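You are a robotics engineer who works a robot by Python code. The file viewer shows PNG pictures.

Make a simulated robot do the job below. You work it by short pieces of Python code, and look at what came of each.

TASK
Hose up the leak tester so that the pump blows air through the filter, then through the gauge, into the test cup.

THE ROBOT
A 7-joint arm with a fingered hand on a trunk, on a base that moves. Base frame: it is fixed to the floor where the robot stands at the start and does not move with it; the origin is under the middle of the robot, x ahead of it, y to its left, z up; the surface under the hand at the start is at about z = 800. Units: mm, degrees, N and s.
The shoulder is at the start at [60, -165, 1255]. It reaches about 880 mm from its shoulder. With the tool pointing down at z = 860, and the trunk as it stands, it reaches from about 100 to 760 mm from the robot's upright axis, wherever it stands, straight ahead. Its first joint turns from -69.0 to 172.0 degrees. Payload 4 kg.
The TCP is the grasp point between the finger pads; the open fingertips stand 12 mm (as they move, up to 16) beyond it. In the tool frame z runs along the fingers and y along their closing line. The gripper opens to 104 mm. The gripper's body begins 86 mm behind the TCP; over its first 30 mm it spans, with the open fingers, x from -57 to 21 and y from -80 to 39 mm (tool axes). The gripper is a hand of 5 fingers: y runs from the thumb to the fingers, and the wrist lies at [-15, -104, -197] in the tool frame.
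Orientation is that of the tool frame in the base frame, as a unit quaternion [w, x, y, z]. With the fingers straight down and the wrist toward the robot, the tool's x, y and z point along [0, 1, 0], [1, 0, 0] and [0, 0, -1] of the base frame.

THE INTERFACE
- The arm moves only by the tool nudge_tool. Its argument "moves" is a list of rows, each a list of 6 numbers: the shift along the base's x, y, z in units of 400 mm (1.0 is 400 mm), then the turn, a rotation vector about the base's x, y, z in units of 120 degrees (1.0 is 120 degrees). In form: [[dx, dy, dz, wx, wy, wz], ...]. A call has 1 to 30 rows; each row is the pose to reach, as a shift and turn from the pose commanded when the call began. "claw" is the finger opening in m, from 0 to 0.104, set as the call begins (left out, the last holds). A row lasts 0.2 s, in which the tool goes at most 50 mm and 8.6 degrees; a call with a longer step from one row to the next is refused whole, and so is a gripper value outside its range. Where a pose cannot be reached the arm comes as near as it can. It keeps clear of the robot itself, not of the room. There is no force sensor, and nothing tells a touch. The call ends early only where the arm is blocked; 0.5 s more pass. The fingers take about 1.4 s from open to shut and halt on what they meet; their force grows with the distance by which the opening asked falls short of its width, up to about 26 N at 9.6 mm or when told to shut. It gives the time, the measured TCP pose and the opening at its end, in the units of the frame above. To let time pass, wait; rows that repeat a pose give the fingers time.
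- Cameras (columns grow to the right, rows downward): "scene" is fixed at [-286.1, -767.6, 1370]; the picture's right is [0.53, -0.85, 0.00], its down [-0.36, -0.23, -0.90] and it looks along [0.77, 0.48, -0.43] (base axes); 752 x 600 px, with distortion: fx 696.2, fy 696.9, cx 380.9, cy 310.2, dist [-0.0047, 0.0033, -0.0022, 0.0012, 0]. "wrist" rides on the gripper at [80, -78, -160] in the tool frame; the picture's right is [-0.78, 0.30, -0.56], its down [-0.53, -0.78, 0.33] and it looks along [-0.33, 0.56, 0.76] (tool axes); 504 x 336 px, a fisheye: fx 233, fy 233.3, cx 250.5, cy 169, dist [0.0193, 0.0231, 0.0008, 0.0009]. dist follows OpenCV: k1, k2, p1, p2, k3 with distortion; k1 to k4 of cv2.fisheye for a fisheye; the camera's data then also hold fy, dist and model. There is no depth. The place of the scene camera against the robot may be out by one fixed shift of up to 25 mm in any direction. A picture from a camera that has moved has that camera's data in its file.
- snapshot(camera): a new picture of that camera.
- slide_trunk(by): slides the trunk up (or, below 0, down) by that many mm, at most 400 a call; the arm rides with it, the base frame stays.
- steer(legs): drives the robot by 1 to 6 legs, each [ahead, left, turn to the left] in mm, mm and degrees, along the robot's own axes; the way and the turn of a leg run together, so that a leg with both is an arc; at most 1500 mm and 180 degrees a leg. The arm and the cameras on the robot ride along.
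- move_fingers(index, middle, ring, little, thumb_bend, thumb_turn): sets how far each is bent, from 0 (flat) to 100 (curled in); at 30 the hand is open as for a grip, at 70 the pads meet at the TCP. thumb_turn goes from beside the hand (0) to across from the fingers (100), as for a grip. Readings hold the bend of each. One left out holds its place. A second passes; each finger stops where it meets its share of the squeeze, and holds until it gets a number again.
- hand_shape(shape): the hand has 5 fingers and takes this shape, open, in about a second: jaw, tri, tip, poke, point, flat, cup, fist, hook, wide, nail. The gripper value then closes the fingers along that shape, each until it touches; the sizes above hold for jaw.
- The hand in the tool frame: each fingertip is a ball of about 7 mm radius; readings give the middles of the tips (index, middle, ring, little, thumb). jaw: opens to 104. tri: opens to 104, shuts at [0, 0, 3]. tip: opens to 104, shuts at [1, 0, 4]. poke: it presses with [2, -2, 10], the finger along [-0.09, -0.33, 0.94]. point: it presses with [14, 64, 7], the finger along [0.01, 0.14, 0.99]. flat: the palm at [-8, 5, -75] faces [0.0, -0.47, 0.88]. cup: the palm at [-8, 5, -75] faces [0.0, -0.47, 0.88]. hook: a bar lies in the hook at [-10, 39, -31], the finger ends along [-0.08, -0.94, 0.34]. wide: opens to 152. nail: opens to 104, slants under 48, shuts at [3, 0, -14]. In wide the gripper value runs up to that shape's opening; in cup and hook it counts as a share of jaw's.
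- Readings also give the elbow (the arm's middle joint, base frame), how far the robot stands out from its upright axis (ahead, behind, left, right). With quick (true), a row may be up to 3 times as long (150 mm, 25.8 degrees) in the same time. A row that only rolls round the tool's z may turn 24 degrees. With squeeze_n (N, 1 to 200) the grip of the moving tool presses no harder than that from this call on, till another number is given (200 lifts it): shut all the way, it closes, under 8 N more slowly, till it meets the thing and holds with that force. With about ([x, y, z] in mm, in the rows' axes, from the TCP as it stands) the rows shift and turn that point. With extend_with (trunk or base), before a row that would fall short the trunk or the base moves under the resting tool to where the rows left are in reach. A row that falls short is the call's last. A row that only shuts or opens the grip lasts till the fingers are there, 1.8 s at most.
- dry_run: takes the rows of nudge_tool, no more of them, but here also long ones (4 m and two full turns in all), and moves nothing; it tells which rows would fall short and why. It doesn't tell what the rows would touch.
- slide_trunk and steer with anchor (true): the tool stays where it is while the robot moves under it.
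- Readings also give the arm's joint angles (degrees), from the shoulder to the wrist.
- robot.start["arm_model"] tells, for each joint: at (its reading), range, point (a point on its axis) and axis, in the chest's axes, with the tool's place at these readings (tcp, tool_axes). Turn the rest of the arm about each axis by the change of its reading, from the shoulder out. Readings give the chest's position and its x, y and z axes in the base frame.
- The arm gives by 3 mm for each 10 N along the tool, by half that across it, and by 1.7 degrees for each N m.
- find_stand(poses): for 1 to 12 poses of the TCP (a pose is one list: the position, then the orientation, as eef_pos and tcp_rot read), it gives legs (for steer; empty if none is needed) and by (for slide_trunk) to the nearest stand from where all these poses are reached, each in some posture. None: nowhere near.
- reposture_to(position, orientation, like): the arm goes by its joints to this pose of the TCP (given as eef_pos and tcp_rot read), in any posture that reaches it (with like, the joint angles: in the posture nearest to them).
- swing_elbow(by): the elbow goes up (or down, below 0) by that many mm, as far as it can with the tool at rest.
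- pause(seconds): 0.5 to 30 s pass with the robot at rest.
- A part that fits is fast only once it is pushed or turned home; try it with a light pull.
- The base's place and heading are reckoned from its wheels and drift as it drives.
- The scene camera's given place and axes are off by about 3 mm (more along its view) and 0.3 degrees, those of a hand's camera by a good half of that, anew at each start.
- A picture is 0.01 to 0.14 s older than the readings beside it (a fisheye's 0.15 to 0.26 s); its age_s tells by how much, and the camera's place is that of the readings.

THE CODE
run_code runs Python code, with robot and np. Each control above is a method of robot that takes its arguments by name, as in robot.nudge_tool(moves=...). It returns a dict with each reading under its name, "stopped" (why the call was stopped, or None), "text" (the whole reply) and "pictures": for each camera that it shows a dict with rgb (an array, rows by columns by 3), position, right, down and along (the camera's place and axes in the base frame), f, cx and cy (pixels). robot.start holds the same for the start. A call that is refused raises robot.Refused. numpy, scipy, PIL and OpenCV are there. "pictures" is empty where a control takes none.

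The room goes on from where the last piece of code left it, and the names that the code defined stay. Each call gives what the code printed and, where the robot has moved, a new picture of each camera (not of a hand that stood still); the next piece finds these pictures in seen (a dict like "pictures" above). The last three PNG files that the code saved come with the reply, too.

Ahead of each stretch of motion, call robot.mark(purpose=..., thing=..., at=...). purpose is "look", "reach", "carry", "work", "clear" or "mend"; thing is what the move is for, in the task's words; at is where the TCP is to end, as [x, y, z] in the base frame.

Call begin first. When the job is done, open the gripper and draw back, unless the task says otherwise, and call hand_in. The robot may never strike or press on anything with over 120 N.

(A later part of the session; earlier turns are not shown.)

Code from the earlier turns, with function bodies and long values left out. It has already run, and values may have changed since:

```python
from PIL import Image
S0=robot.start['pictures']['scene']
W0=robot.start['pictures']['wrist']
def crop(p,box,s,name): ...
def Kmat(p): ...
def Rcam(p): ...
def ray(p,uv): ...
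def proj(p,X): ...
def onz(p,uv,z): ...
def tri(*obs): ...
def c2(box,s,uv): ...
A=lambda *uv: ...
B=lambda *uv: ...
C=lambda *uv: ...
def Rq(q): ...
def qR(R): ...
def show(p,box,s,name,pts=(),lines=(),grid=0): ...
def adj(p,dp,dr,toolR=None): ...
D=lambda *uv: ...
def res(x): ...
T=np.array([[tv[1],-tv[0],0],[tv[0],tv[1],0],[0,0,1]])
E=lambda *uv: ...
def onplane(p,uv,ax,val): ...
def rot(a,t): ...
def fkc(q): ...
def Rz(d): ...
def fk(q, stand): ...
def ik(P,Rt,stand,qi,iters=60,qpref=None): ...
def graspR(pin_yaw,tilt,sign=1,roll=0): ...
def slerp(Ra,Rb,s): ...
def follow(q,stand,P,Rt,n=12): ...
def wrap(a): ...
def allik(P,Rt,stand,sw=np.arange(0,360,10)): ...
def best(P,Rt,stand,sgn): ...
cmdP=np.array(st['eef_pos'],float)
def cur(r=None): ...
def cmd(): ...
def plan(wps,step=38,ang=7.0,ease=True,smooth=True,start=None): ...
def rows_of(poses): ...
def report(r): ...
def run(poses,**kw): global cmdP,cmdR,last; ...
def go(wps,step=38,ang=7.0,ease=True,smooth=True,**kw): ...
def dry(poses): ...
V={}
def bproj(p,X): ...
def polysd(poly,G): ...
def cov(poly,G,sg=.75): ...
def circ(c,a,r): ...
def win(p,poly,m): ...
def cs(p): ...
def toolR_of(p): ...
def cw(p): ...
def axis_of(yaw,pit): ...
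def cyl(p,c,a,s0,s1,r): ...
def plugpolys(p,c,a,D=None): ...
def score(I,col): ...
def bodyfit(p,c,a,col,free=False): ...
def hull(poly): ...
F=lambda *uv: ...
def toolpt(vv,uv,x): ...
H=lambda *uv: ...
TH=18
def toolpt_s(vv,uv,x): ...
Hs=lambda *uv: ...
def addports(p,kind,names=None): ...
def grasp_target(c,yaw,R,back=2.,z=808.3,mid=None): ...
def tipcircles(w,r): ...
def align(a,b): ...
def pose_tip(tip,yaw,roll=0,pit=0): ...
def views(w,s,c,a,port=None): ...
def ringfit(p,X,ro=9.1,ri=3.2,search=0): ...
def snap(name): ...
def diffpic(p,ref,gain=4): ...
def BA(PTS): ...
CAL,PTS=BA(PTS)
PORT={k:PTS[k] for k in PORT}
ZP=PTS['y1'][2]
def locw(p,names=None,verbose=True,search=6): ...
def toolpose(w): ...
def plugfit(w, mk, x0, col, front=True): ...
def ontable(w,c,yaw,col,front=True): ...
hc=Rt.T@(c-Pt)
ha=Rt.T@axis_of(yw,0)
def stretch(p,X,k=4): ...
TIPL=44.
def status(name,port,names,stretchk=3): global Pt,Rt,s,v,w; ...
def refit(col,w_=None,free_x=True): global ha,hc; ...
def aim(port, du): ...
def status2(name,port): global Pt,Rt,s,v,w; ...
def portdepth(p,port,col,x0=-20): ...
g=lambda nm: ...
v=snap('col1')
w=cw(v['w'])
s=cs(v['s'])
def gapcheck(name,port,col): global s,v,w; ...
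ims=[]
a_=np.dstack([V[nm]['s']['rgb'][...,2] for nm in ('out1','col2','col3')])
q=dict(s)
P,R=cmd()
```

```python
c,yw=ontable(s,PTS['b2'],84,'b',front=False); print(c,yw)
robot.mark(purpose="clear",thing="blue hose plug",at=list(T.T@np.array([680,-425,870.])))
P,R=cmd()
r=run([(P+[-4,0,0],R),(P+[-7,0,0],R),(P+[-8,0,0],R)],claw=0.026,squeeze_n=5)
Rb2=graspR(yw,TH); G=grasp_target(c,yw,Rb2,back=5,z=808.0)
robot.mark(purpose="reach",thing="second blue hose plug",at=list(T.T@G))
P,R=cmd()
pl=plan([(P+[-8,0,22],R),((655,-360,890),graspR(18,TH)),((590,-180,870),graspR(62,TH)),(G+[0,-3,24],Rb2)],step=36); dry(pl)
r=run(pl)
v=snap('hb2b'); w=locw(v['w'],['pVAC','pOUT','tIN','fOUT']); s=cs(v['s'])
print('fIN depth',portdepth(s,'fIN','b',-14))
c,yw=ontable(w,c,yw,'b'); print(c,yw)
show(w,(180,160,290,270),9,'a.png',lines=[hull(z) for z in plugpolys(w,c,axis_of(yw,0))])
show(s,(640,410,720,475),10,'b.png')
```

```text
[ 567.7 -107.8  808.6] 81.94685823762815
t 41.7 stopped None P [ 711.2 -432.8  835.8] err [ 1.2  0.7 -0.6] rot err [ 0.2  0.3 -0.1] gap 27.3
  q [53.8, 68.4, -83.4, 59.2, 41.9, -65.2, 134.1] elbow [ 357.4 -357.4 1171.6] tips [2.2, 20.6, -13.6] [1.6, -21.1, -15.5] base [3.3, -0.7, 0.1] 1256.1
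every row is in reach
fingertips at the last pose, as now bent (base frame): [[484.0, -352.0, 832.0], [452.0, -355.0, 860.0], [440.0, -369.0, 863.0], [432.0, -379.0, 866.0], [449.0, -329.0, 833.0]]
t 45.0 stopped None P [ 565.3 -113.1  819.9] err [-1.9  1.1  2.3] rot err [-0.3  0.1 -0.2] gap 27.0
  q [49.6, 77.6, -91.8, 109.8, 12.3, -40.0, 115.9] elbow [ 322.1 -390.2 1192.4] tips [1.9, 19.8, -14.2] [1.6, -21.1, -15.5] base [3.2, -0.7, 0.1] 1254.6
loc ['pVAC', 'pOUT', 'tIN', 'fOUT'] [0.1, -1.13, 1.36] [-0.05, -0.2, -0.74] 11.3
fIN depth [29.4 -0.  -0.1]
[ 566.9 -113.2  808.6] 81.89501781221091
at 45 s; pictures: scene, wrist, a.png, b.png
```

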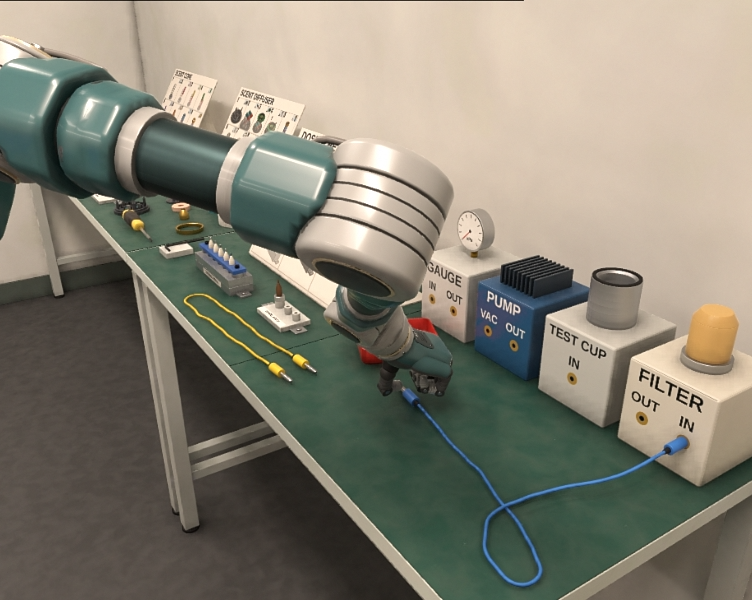

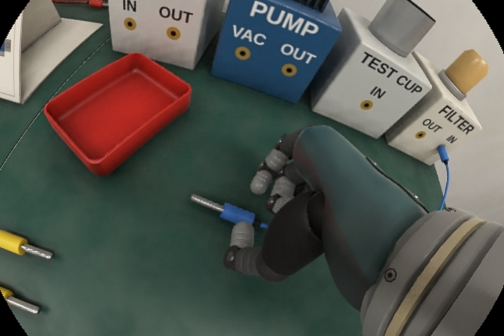

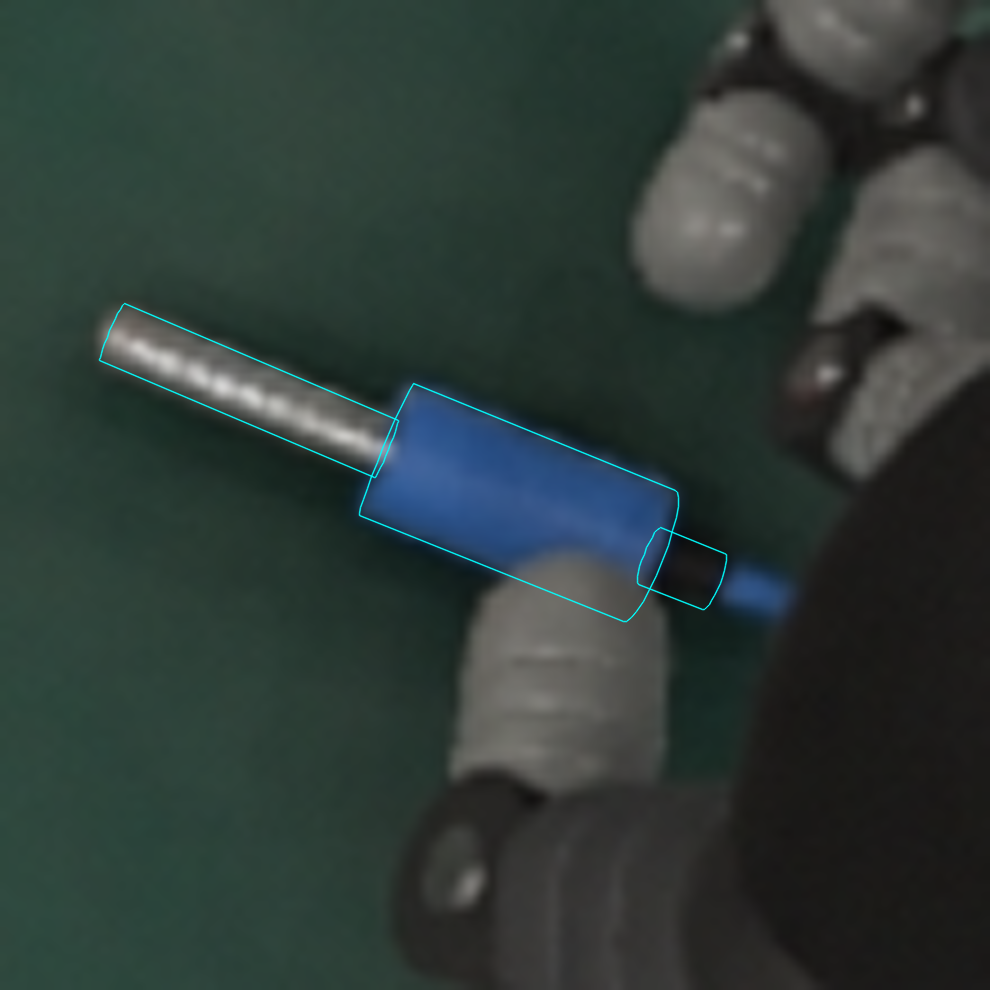

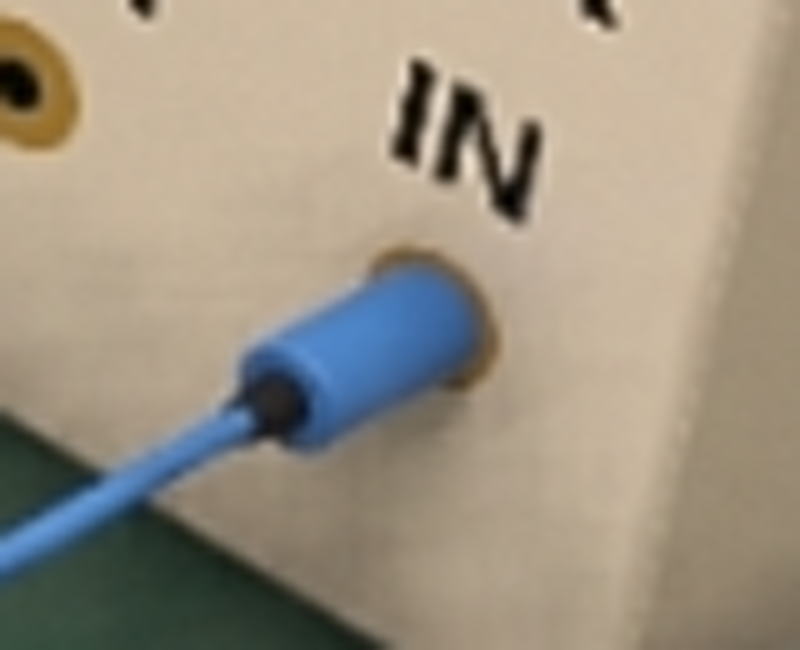

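```python
NM=np.array([3,-1.0,-14.2])
Rb2=graspR(yw,TH); G=grasp_target(c,yw,Rb2,back=5,z=808.0); print(G)
r=go([(G-np.array([-1,0.4,0.6]),Rb2)],step=10,claw=0.025)
r=run([cmd()],claw=0.0,squeeze_n=5)
def inhand(name,c,yw,col,names):
    global v,w,hc,ha
    v=snap(name); w=locw(v['w'],names); c,yw=ontable(w,c,yw,col); Pt,Rt=toolpose(w)
    hc=Rt.T@(c-Pt); ha=Rt.T@axis_of(yw,0); print('plug',c,round(yw,1),'tool',Pt,'in hand',hc,ha.round(3).tolist())
    show(w,(170,165,275,230),10,'c.png',lines=[hull(z) for z in plugpolys(w,c,axis_of(yw,0))])
inhand('cb2b',c,yw,'b',['pVAC','pOUT','tIN','fOUT'])
```

```text
[ 567.4 -116.8  793.6]
t 46.0 stopped None P [ 566.5 -115.9  792.7] err [-1.9  1.3 -0.3] rot err [-0.2  0.2 -0.2] gap 24.6
  q [46.5, 75.3, -91.6, 105.8, 8.2, -37.9, 119.4] elbow [ 326.3 -385.9 1182.9] tips [1.9, 19.8, -14.2] [2.1, -20.8, -14.8] base [3.2, -0.7, 0.1] 1254.6
t 47.5 stopped None P [ 566.8 -116.   792.5] err [-1.6  1.2 -0.5] rot err [-0.3  0.  -0.3] gap 8.7
  q [46.5, 75.3, -91.6, 105.7, 8.1, -37.9, 119.5] elbow [ 326.3 -385.9 1182.9] tips [3.7, 9.7, -14.2] [2.6, -13.6, -15.1] base [3.2, -0.7, 0.1] 1254.5
loc ['pVAC', 'pOUT', 'tIN', 'fOUT'] [-0.22, 0.17, -0.39] [-0.01, 0.09, 0.04] 0.5
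plug [ 565.6 -113.2  808.6] 84.1 tool [ 567.1 -117.   792.8] in hand [  8.2  -2.1 -13.9] [0.951, -0.044, 0.305]
at 48 s; pictures: scene, wrist, c.png
```

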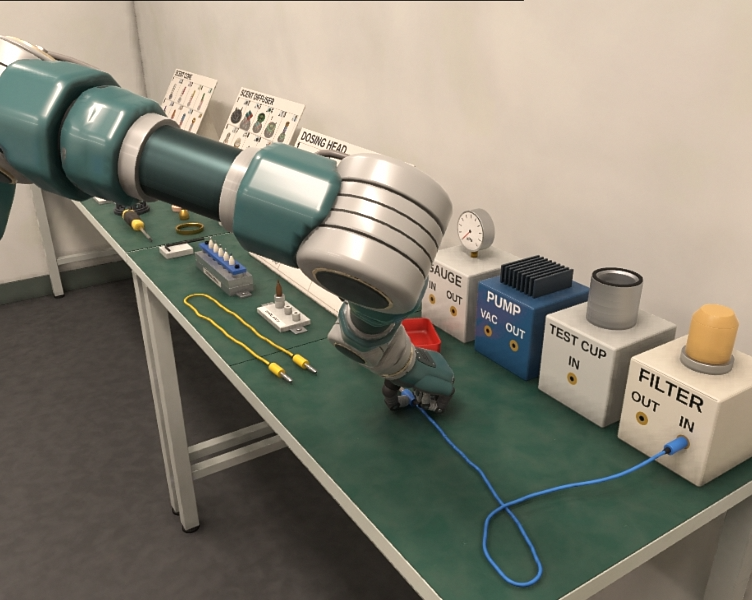

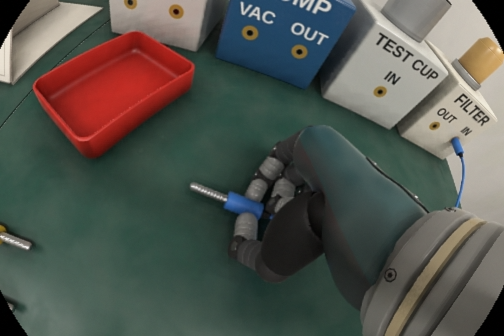

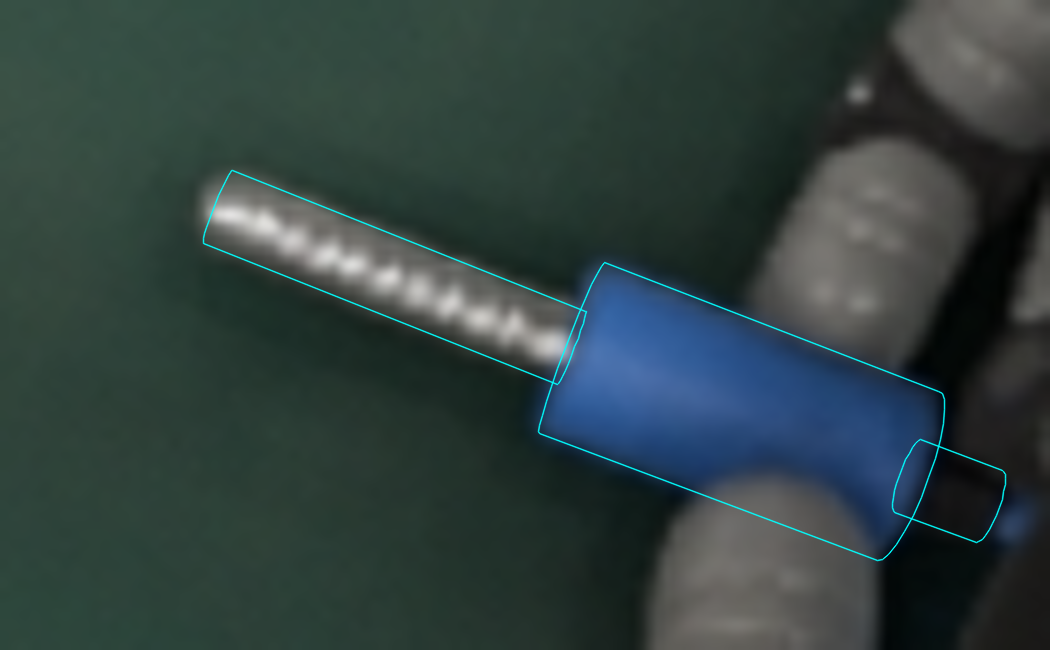

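```python
robot.mark(purpose="carry",thing="blue hose plug to pump OUT",at=list(T.T@pose_tip(PORT['pOUT']+[-10,0,0],0,0)[0]))
P,R=cmd(); E0=np.array([-1.2,0.4,0.7])
Pg,Rg=pose_tip(PORT['pOUT']+[-10,0,0],0,0)
pl=[(P+[0,0,h],R) for h in (6,14)]+plan([pose_tip((592,-80,850),66),pose_tip((665,-108,858),26),(Pg-E0,Rg)],step=24,ang=7,start=(P+[0,0,14],R))
dry(pl); r=run(pl)
v=snap('at2'); w=locw(v['w'],['pVAC','pOUT']); s=cs(v['s']); Pt,Rt=toolpose(w)
views(w,s,Pt+Rt@hc,Rt@ha,'pOUT'); refit('b'); print(Pt+Rt@(hc+ha*TIPL)-PORT['pOUT'],Pt-cmd()[0])
```

```text
every row is in reach
fingertips at the last pose, as now bent (base frame): [[563.0, -417.0, 851.0], [549.0, -395.0, 883.0], [534.0, -382.0, 886.0], [523.0, -377.0, 888.0], [573.0, -395.0, 851.0]]
t 51.2 stopped None P [ 685.8 -136.   837.6] err [-1.7  0.5  2.4] rot err [0.3 0.5 0. ] gap 8.5
  q [56.6, 47.1, -76.9, 74.0, 38.0, -95.9, 153.6] elbow [ 410.1 -252.4 1122.2] tips [3.7, 9.7, -14.2] [2.1, -13.5, -14.6] base [3.2, -0.7, 0.1] 1255.3
loc ['pVAC', 'pOUT'] [-0.77, 0.47, -1.22] [0.08, 0.1, 0.13] 4.3
a.png box 158 149 9
b.png box 453 315 11
refit [0.14, -0.68, -0.04] [  8.3  -2.7 -13.8] [0.951, -0.044, 0.305]
[-11.9   1.3  -0.5] [-3.4  1.   0.5]
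at 51 s; pictures: scene, wrist, a.png, b.png, c.png
```

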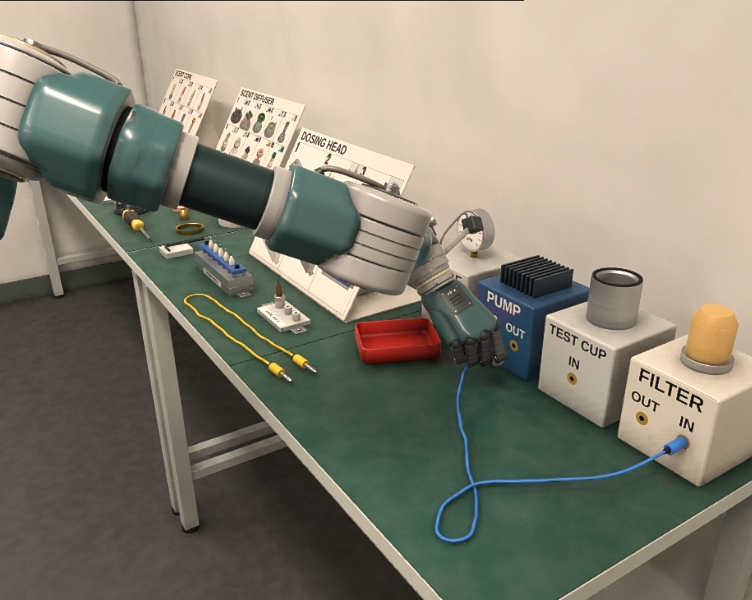

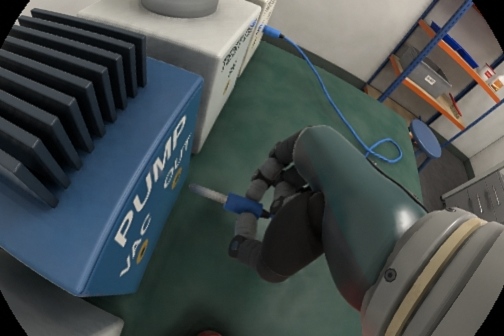

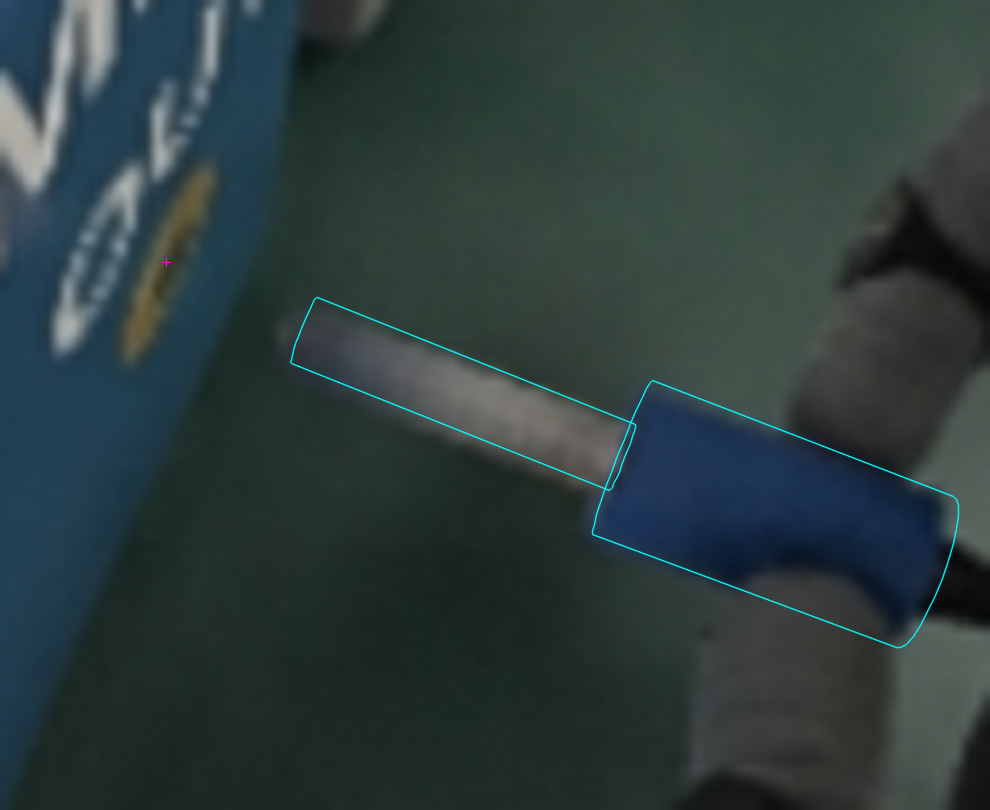

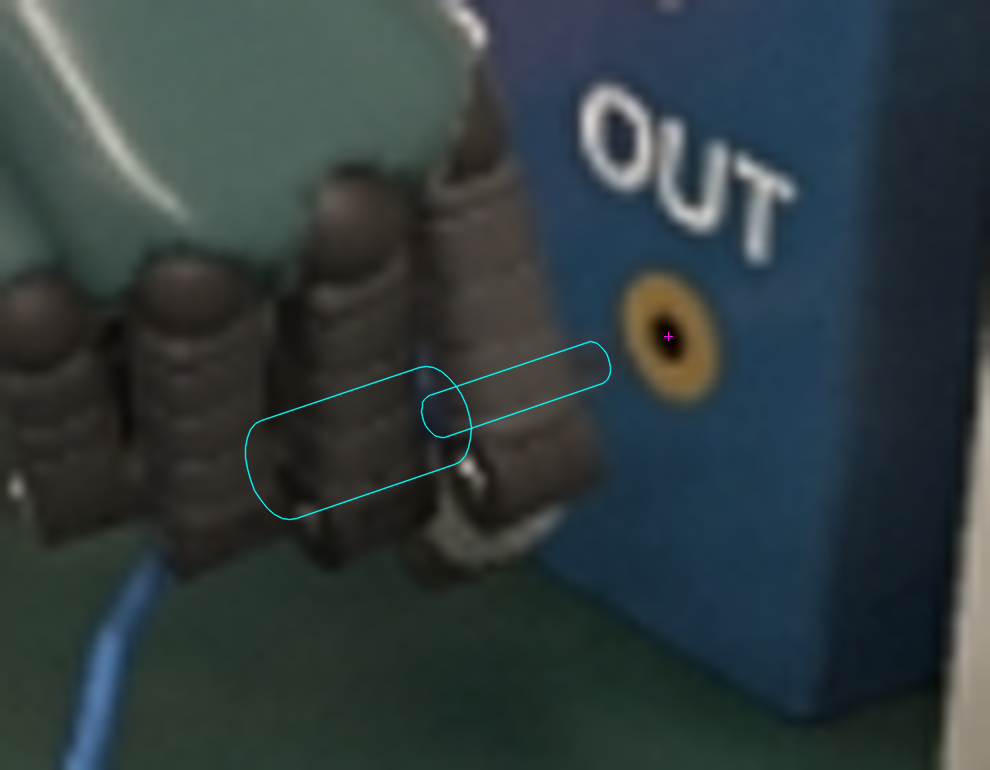

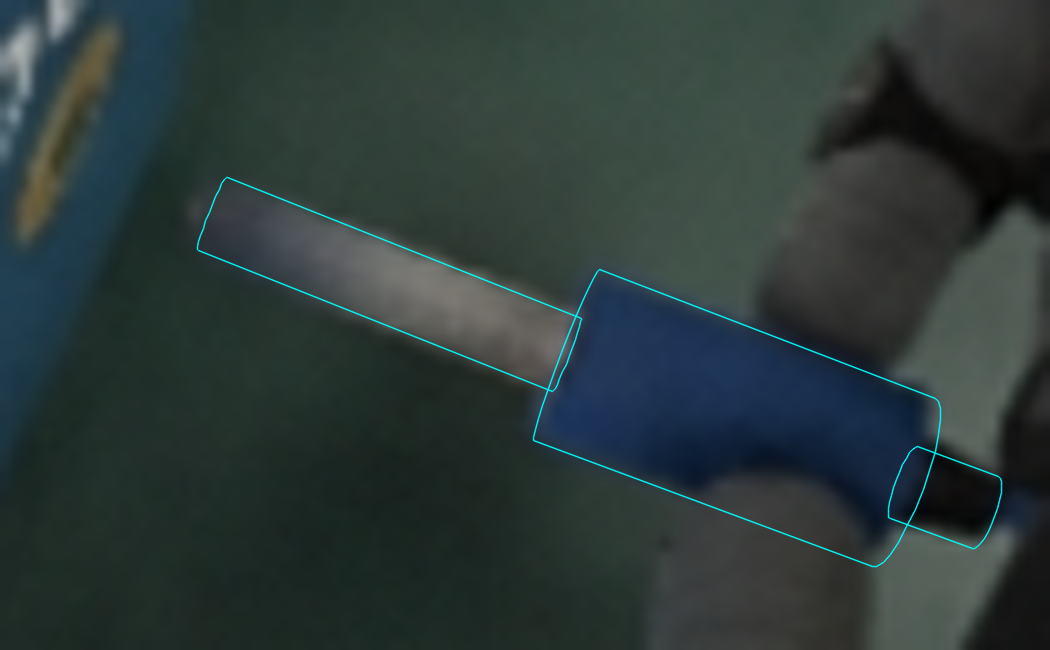

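```python
def scenepin(k=5,port='pOUT',ref=None):
    c_,a_=Pt+Rt@hc,Rt@ha; X=c_+a_*(TIPL-2); m=bproj(s,X).round().astype(int); box=(m[0]-16,m[1]-16,m[0]+20,m[1]+16); ims=[]
    for q,L in ((stretch(s,X,k),()),(diffpic(s,ref or S0,k),()),(stretch(s,X,k),[hull(plugpolys(s,c_,a_)[1])]),(diffpic(s,ref or S0,k),[hull(plugpolys(s,c_,a_)[1])])):
        show(q,box,15,'b.png',lines=L); ims.append(np.array(Image.open('b.png')))
    Image.fromarray(np.vstack([np.hstack(ims[:2]),np.hstack(ims[2:])])).save('b.png')
scenepin()
```

```text
at 51 s; pictures: b.png
```

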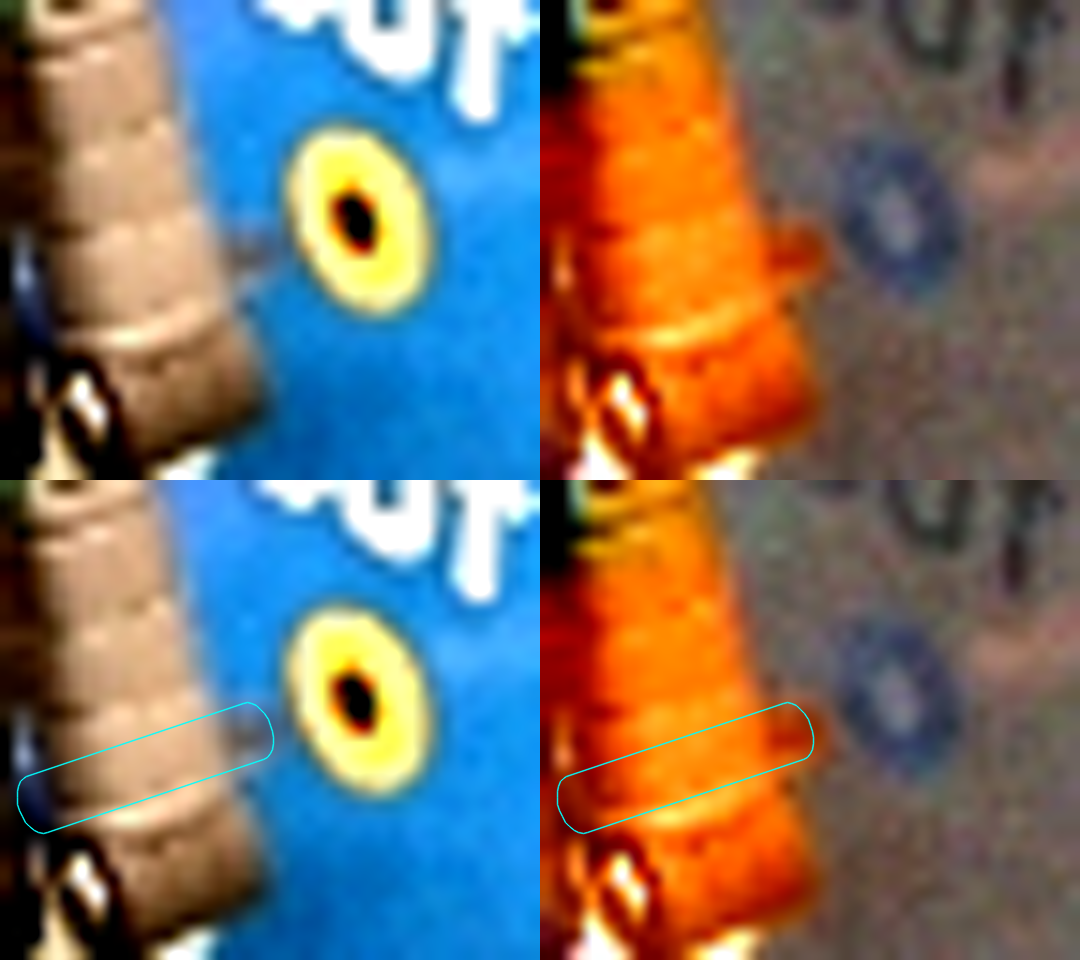

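```python
robot.mark(purpose="work",thing="blue hose plug into pump OUT",at=list(T.T@aim('pOUT',30)[0]))
Pt=Pt+[1,0,0]
r=run([aim('pOUT',d_) for d_ in (-7,-4,-1.5,1,4,8,12)])
status2('in2','pOUT')
```

```text
t 53.1 stopped None P [ 708.3 -137.   835.6] err [-2.3  0.6  0.2] rot err [-0.   0.5  0.2] gap 8.5
  q [57.9, 44.4, -76.6, 67.3, 37.2, -93.6, 150.4] elbow [ 415.6 -234.6 1124. ] tips [3.7, 9.7, -14.2] [3.1, -14.5, -14.2] base [3.1, -0.7, 0.1] 1256.2
model tip-port [11.7, 0.0, 0.8] snap-cmd [-2.7  0.8  1.2] read-cmd [-2.3  0.6  0.2]
a.png box 158 150 9
b.png box 465 311 11
at 53 s; pictures: scene, wrist, a.png, b.png
```

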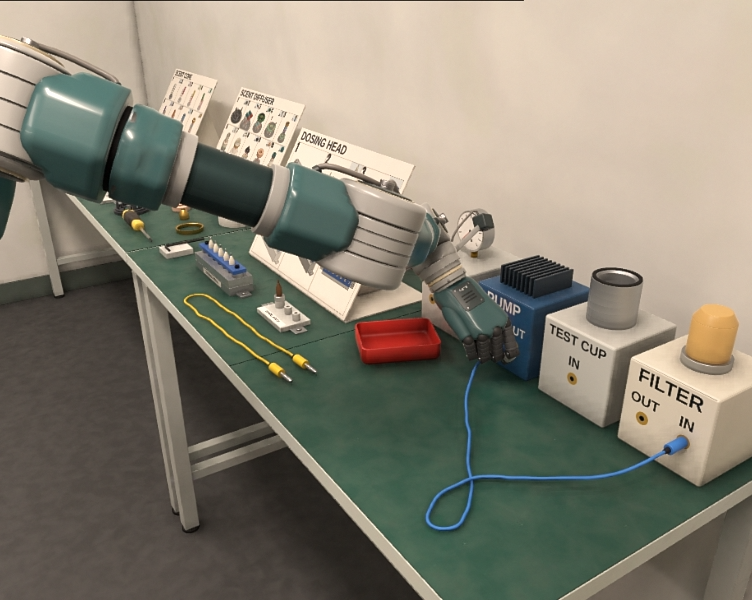

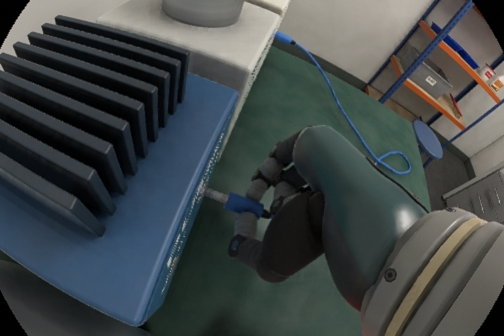

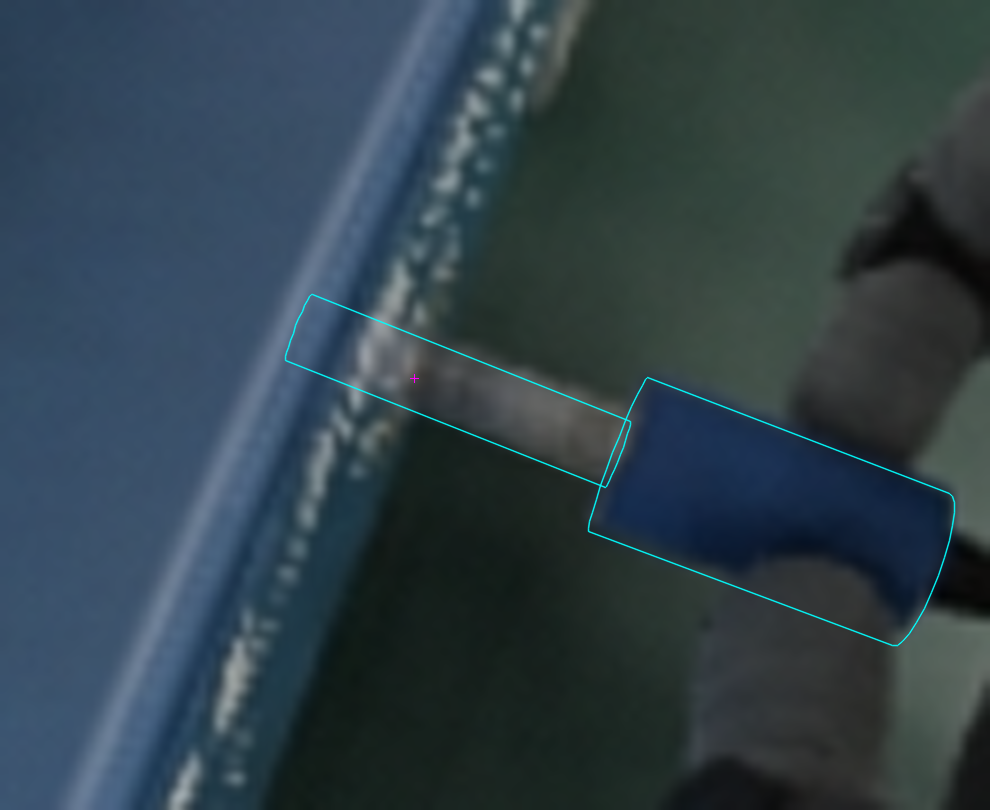

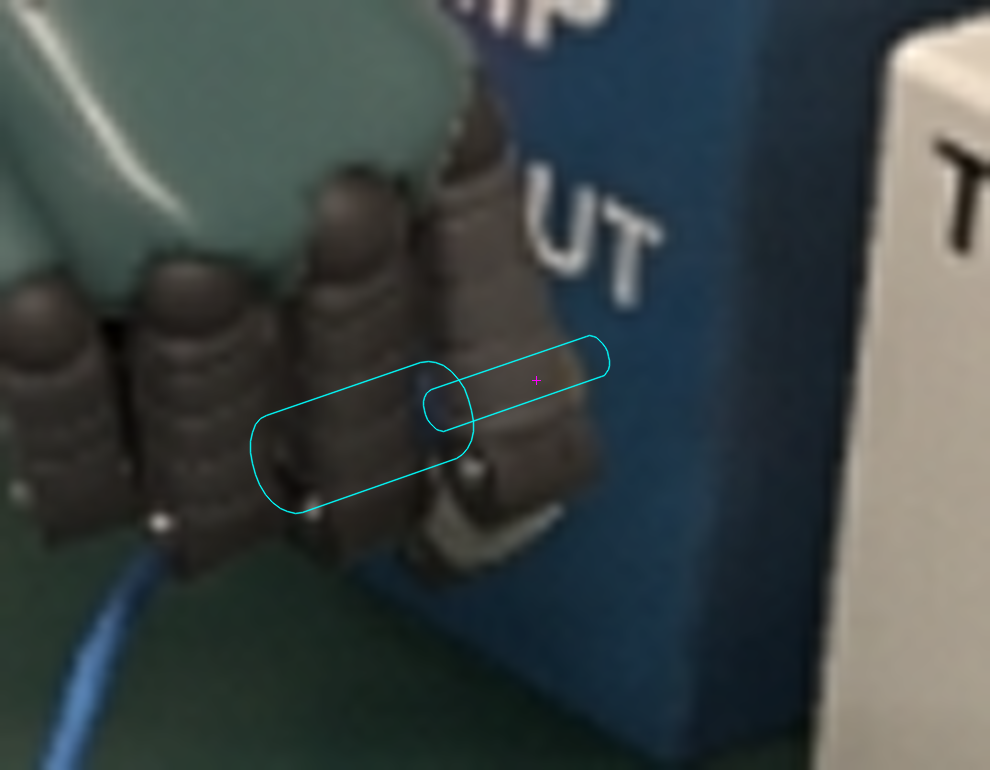

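```python
P,R=cmd()
r=run([(P+[d_,0,0],R) for d_ in (1,2.5,5,9,14,19,23,26,27.5)],squeeze_n=200)
status2('home2','pOUT')
q=dict(w); q['rgb']=np.clip(w['rgb'].astype(float)*2,0,255).astype(np.uint8)
show(q,(205,170,295,240),11,'b.png',lines=[hull(plugpolys(w,Pt+Rt@hc,Rt@ha)[0])])
```

```text
t 55.2 stopped None P [ 730.3 -136.3  835.6] err [-7.8  1.3  0.2] rot err [0.  0.5 0.1] gap 6.6
  q [59.3, 40.7, -76.1, 58.6, 36.7, -90.7, 146.3] elbow [ 423.2 -215.1 1118.1] tips [4.2, 9.1, -14.2] [-0.8, -12.0, -16.1] base [3.1, -0.6, 0.1] 1255.1
model tip-port [34.9, 0.8, 0.4] snap-cmd [-6.9  1.7  0.7] read-cmd [-7.8  1.3  0.2]
a.png box 158 150 9
b.png box 476 307 11
at 55 s; pictures: scene, wrist, a.png, b.png
```

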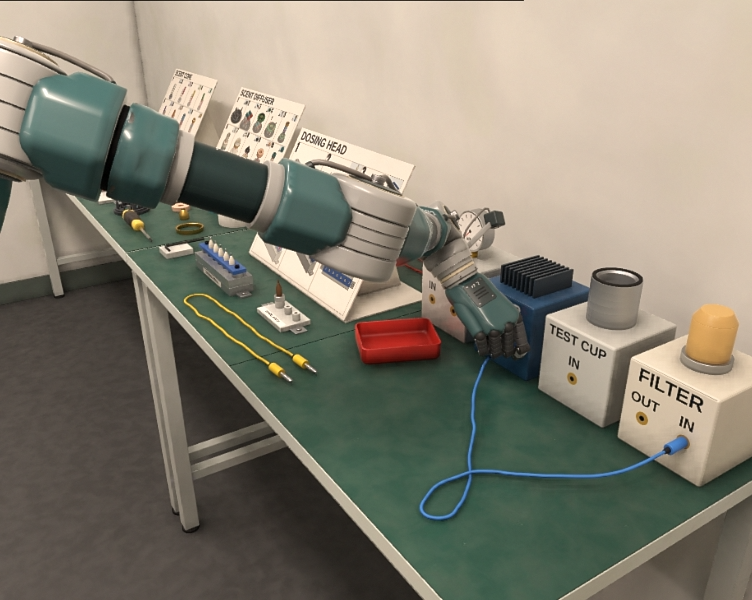

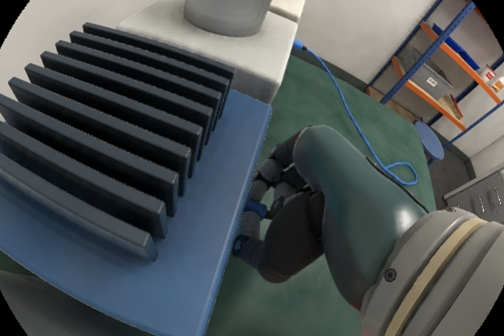

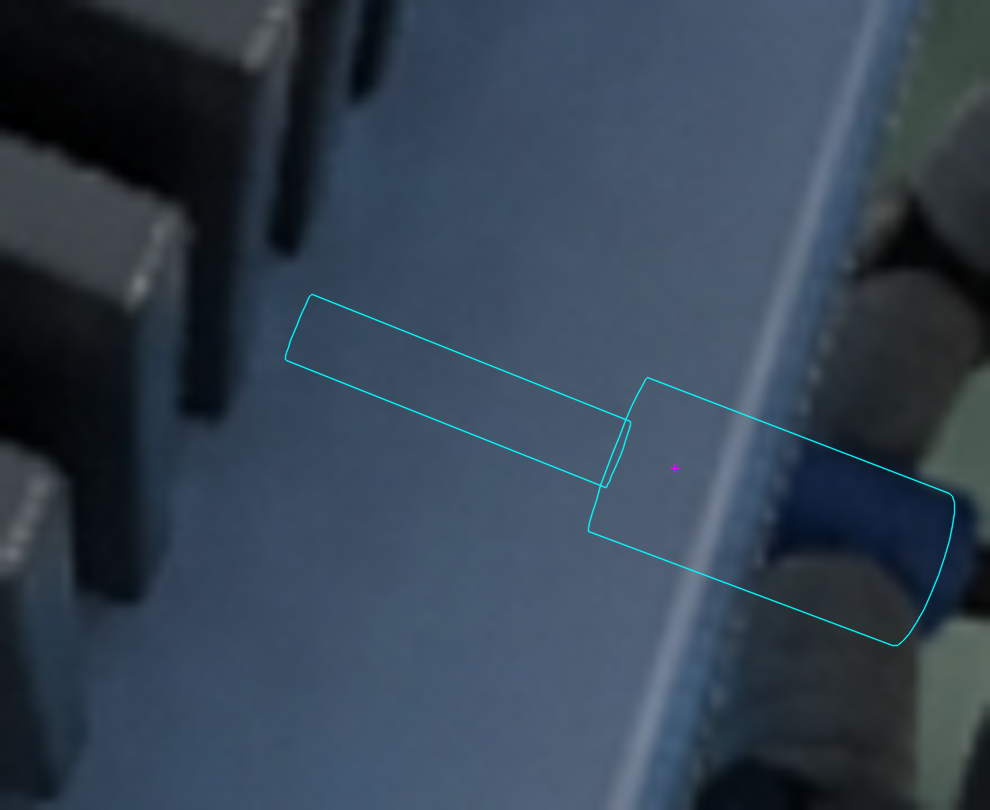

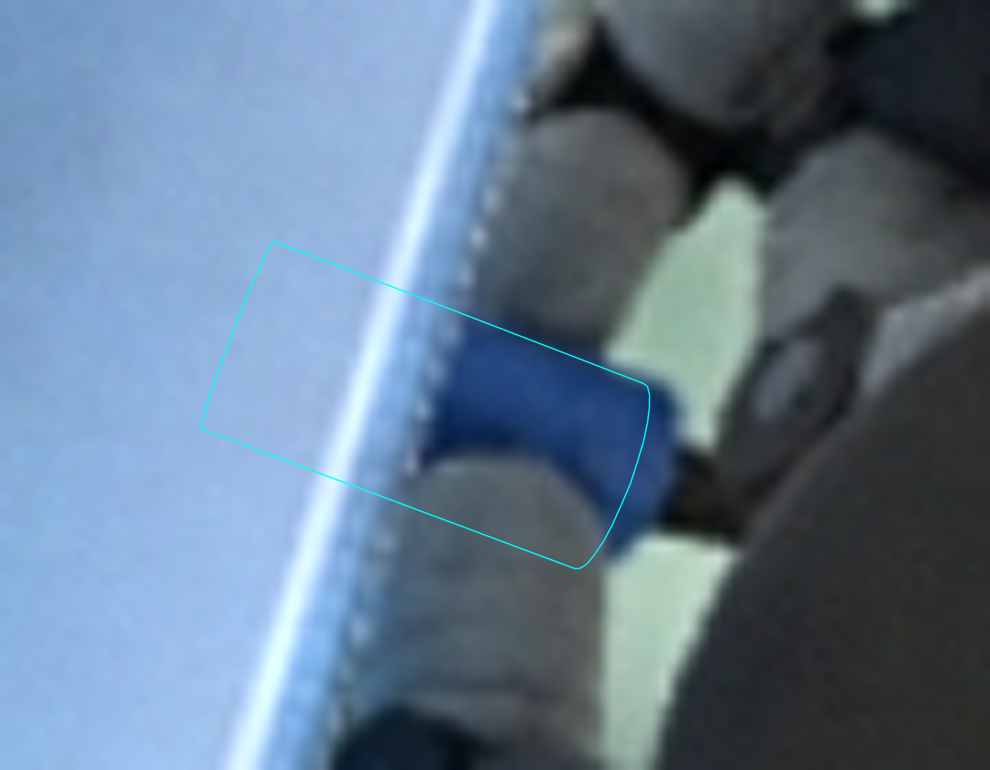

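```python
Wc=locw(W0); Sc=cs(S0); wh=locw(V['hb2']['w']); wl=locw(V['lb2']['w'])
K2=lambda *uv:c2((0,0),2,uv)
print('r1,r2',T@onz(Wc,E(511,390),ZP),T@onz(Wc,E(608,372),ZP))
ZT=ZP-7
for nm,a,b in [('signBR',B(742,490),K2(92,294)),('baseback',B(1045,372),K2(211,137)),('strut',B(962,335),K2(141,142)),('gTL',A(130,222),K2(193,47))]:
    X,e=tri((Sc,a),(wh,b)); print(nm,T@X,e, T@onz(wh,b,ZT))
X,e=tri((Sc,A(270,153)),(Wc,E(735,438))); print('dial',T@X,e)
print('wall',T@onz(Wc,E(470,35),ZT),T@onz(Wc,E(670,310),ZT),T@onz(wh,K2(150,71),ZT))
print('sign top',onplane(Sc,(415,165),1,163),onplane(Sc,(412,164),1,163))
show(wh,(20,10,130,80),9,'a.png')
show(V['pre1']['s'],(420,200,640,420),5,'b.png')
show(V['at2']['s'],(380,180,520,320),7,'c.png')
```

```text
loc ['gIN', 'gOUT', 'pVAC', 'pOUT', 'tIN', 'fOUT', 'fIN'] [-0.12, -0.22, 0.33] [-0.06, -0.03, 0.03] 0.8
loc ['gIN', 'gOUT', 'pVAC', 'pOUT', 'tIN', 'fOUT', 'fIN'] [0.52, 0.24, -0.16] [0.05, -0.03, 0.06] 0.6
loc ['gIN', 'gOUT', 'pVAC', 'pOUT', 'tIN', 'fOUT', 'fIN'] [-0.2, 0.71, -0.44] [0.03, 0.1, 0.01] 1.4
r1,r2 [869.6 226.3 808.6] [913.4 225.2 808.6]
signBR [620.1 166.9 800.7] [0.9 0.9] [619.  166.8 801.6]
baseback [749.4 113.6 846.9] [0.3 0.3] [812.6 169.1 801.6]
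strut [790.8 239.9 810.1] [1.1 1.1] [800.4 252.  801.6]
gTL [742.4 100.7 926.2] [1.1 1.1] [1030.   344.8  801.6]
dial [795.9  43.7 975.5] [0.2 0.2]
wall [968.1 454.4 801.6] [965.6 259.1 801.6] [958.5 366.9 801.6]
sign top [ 765.9  163.  1066.9] [ 759.4  163.  1069.5]
at 55 s; pictures: a.png, b.png, c.png
```

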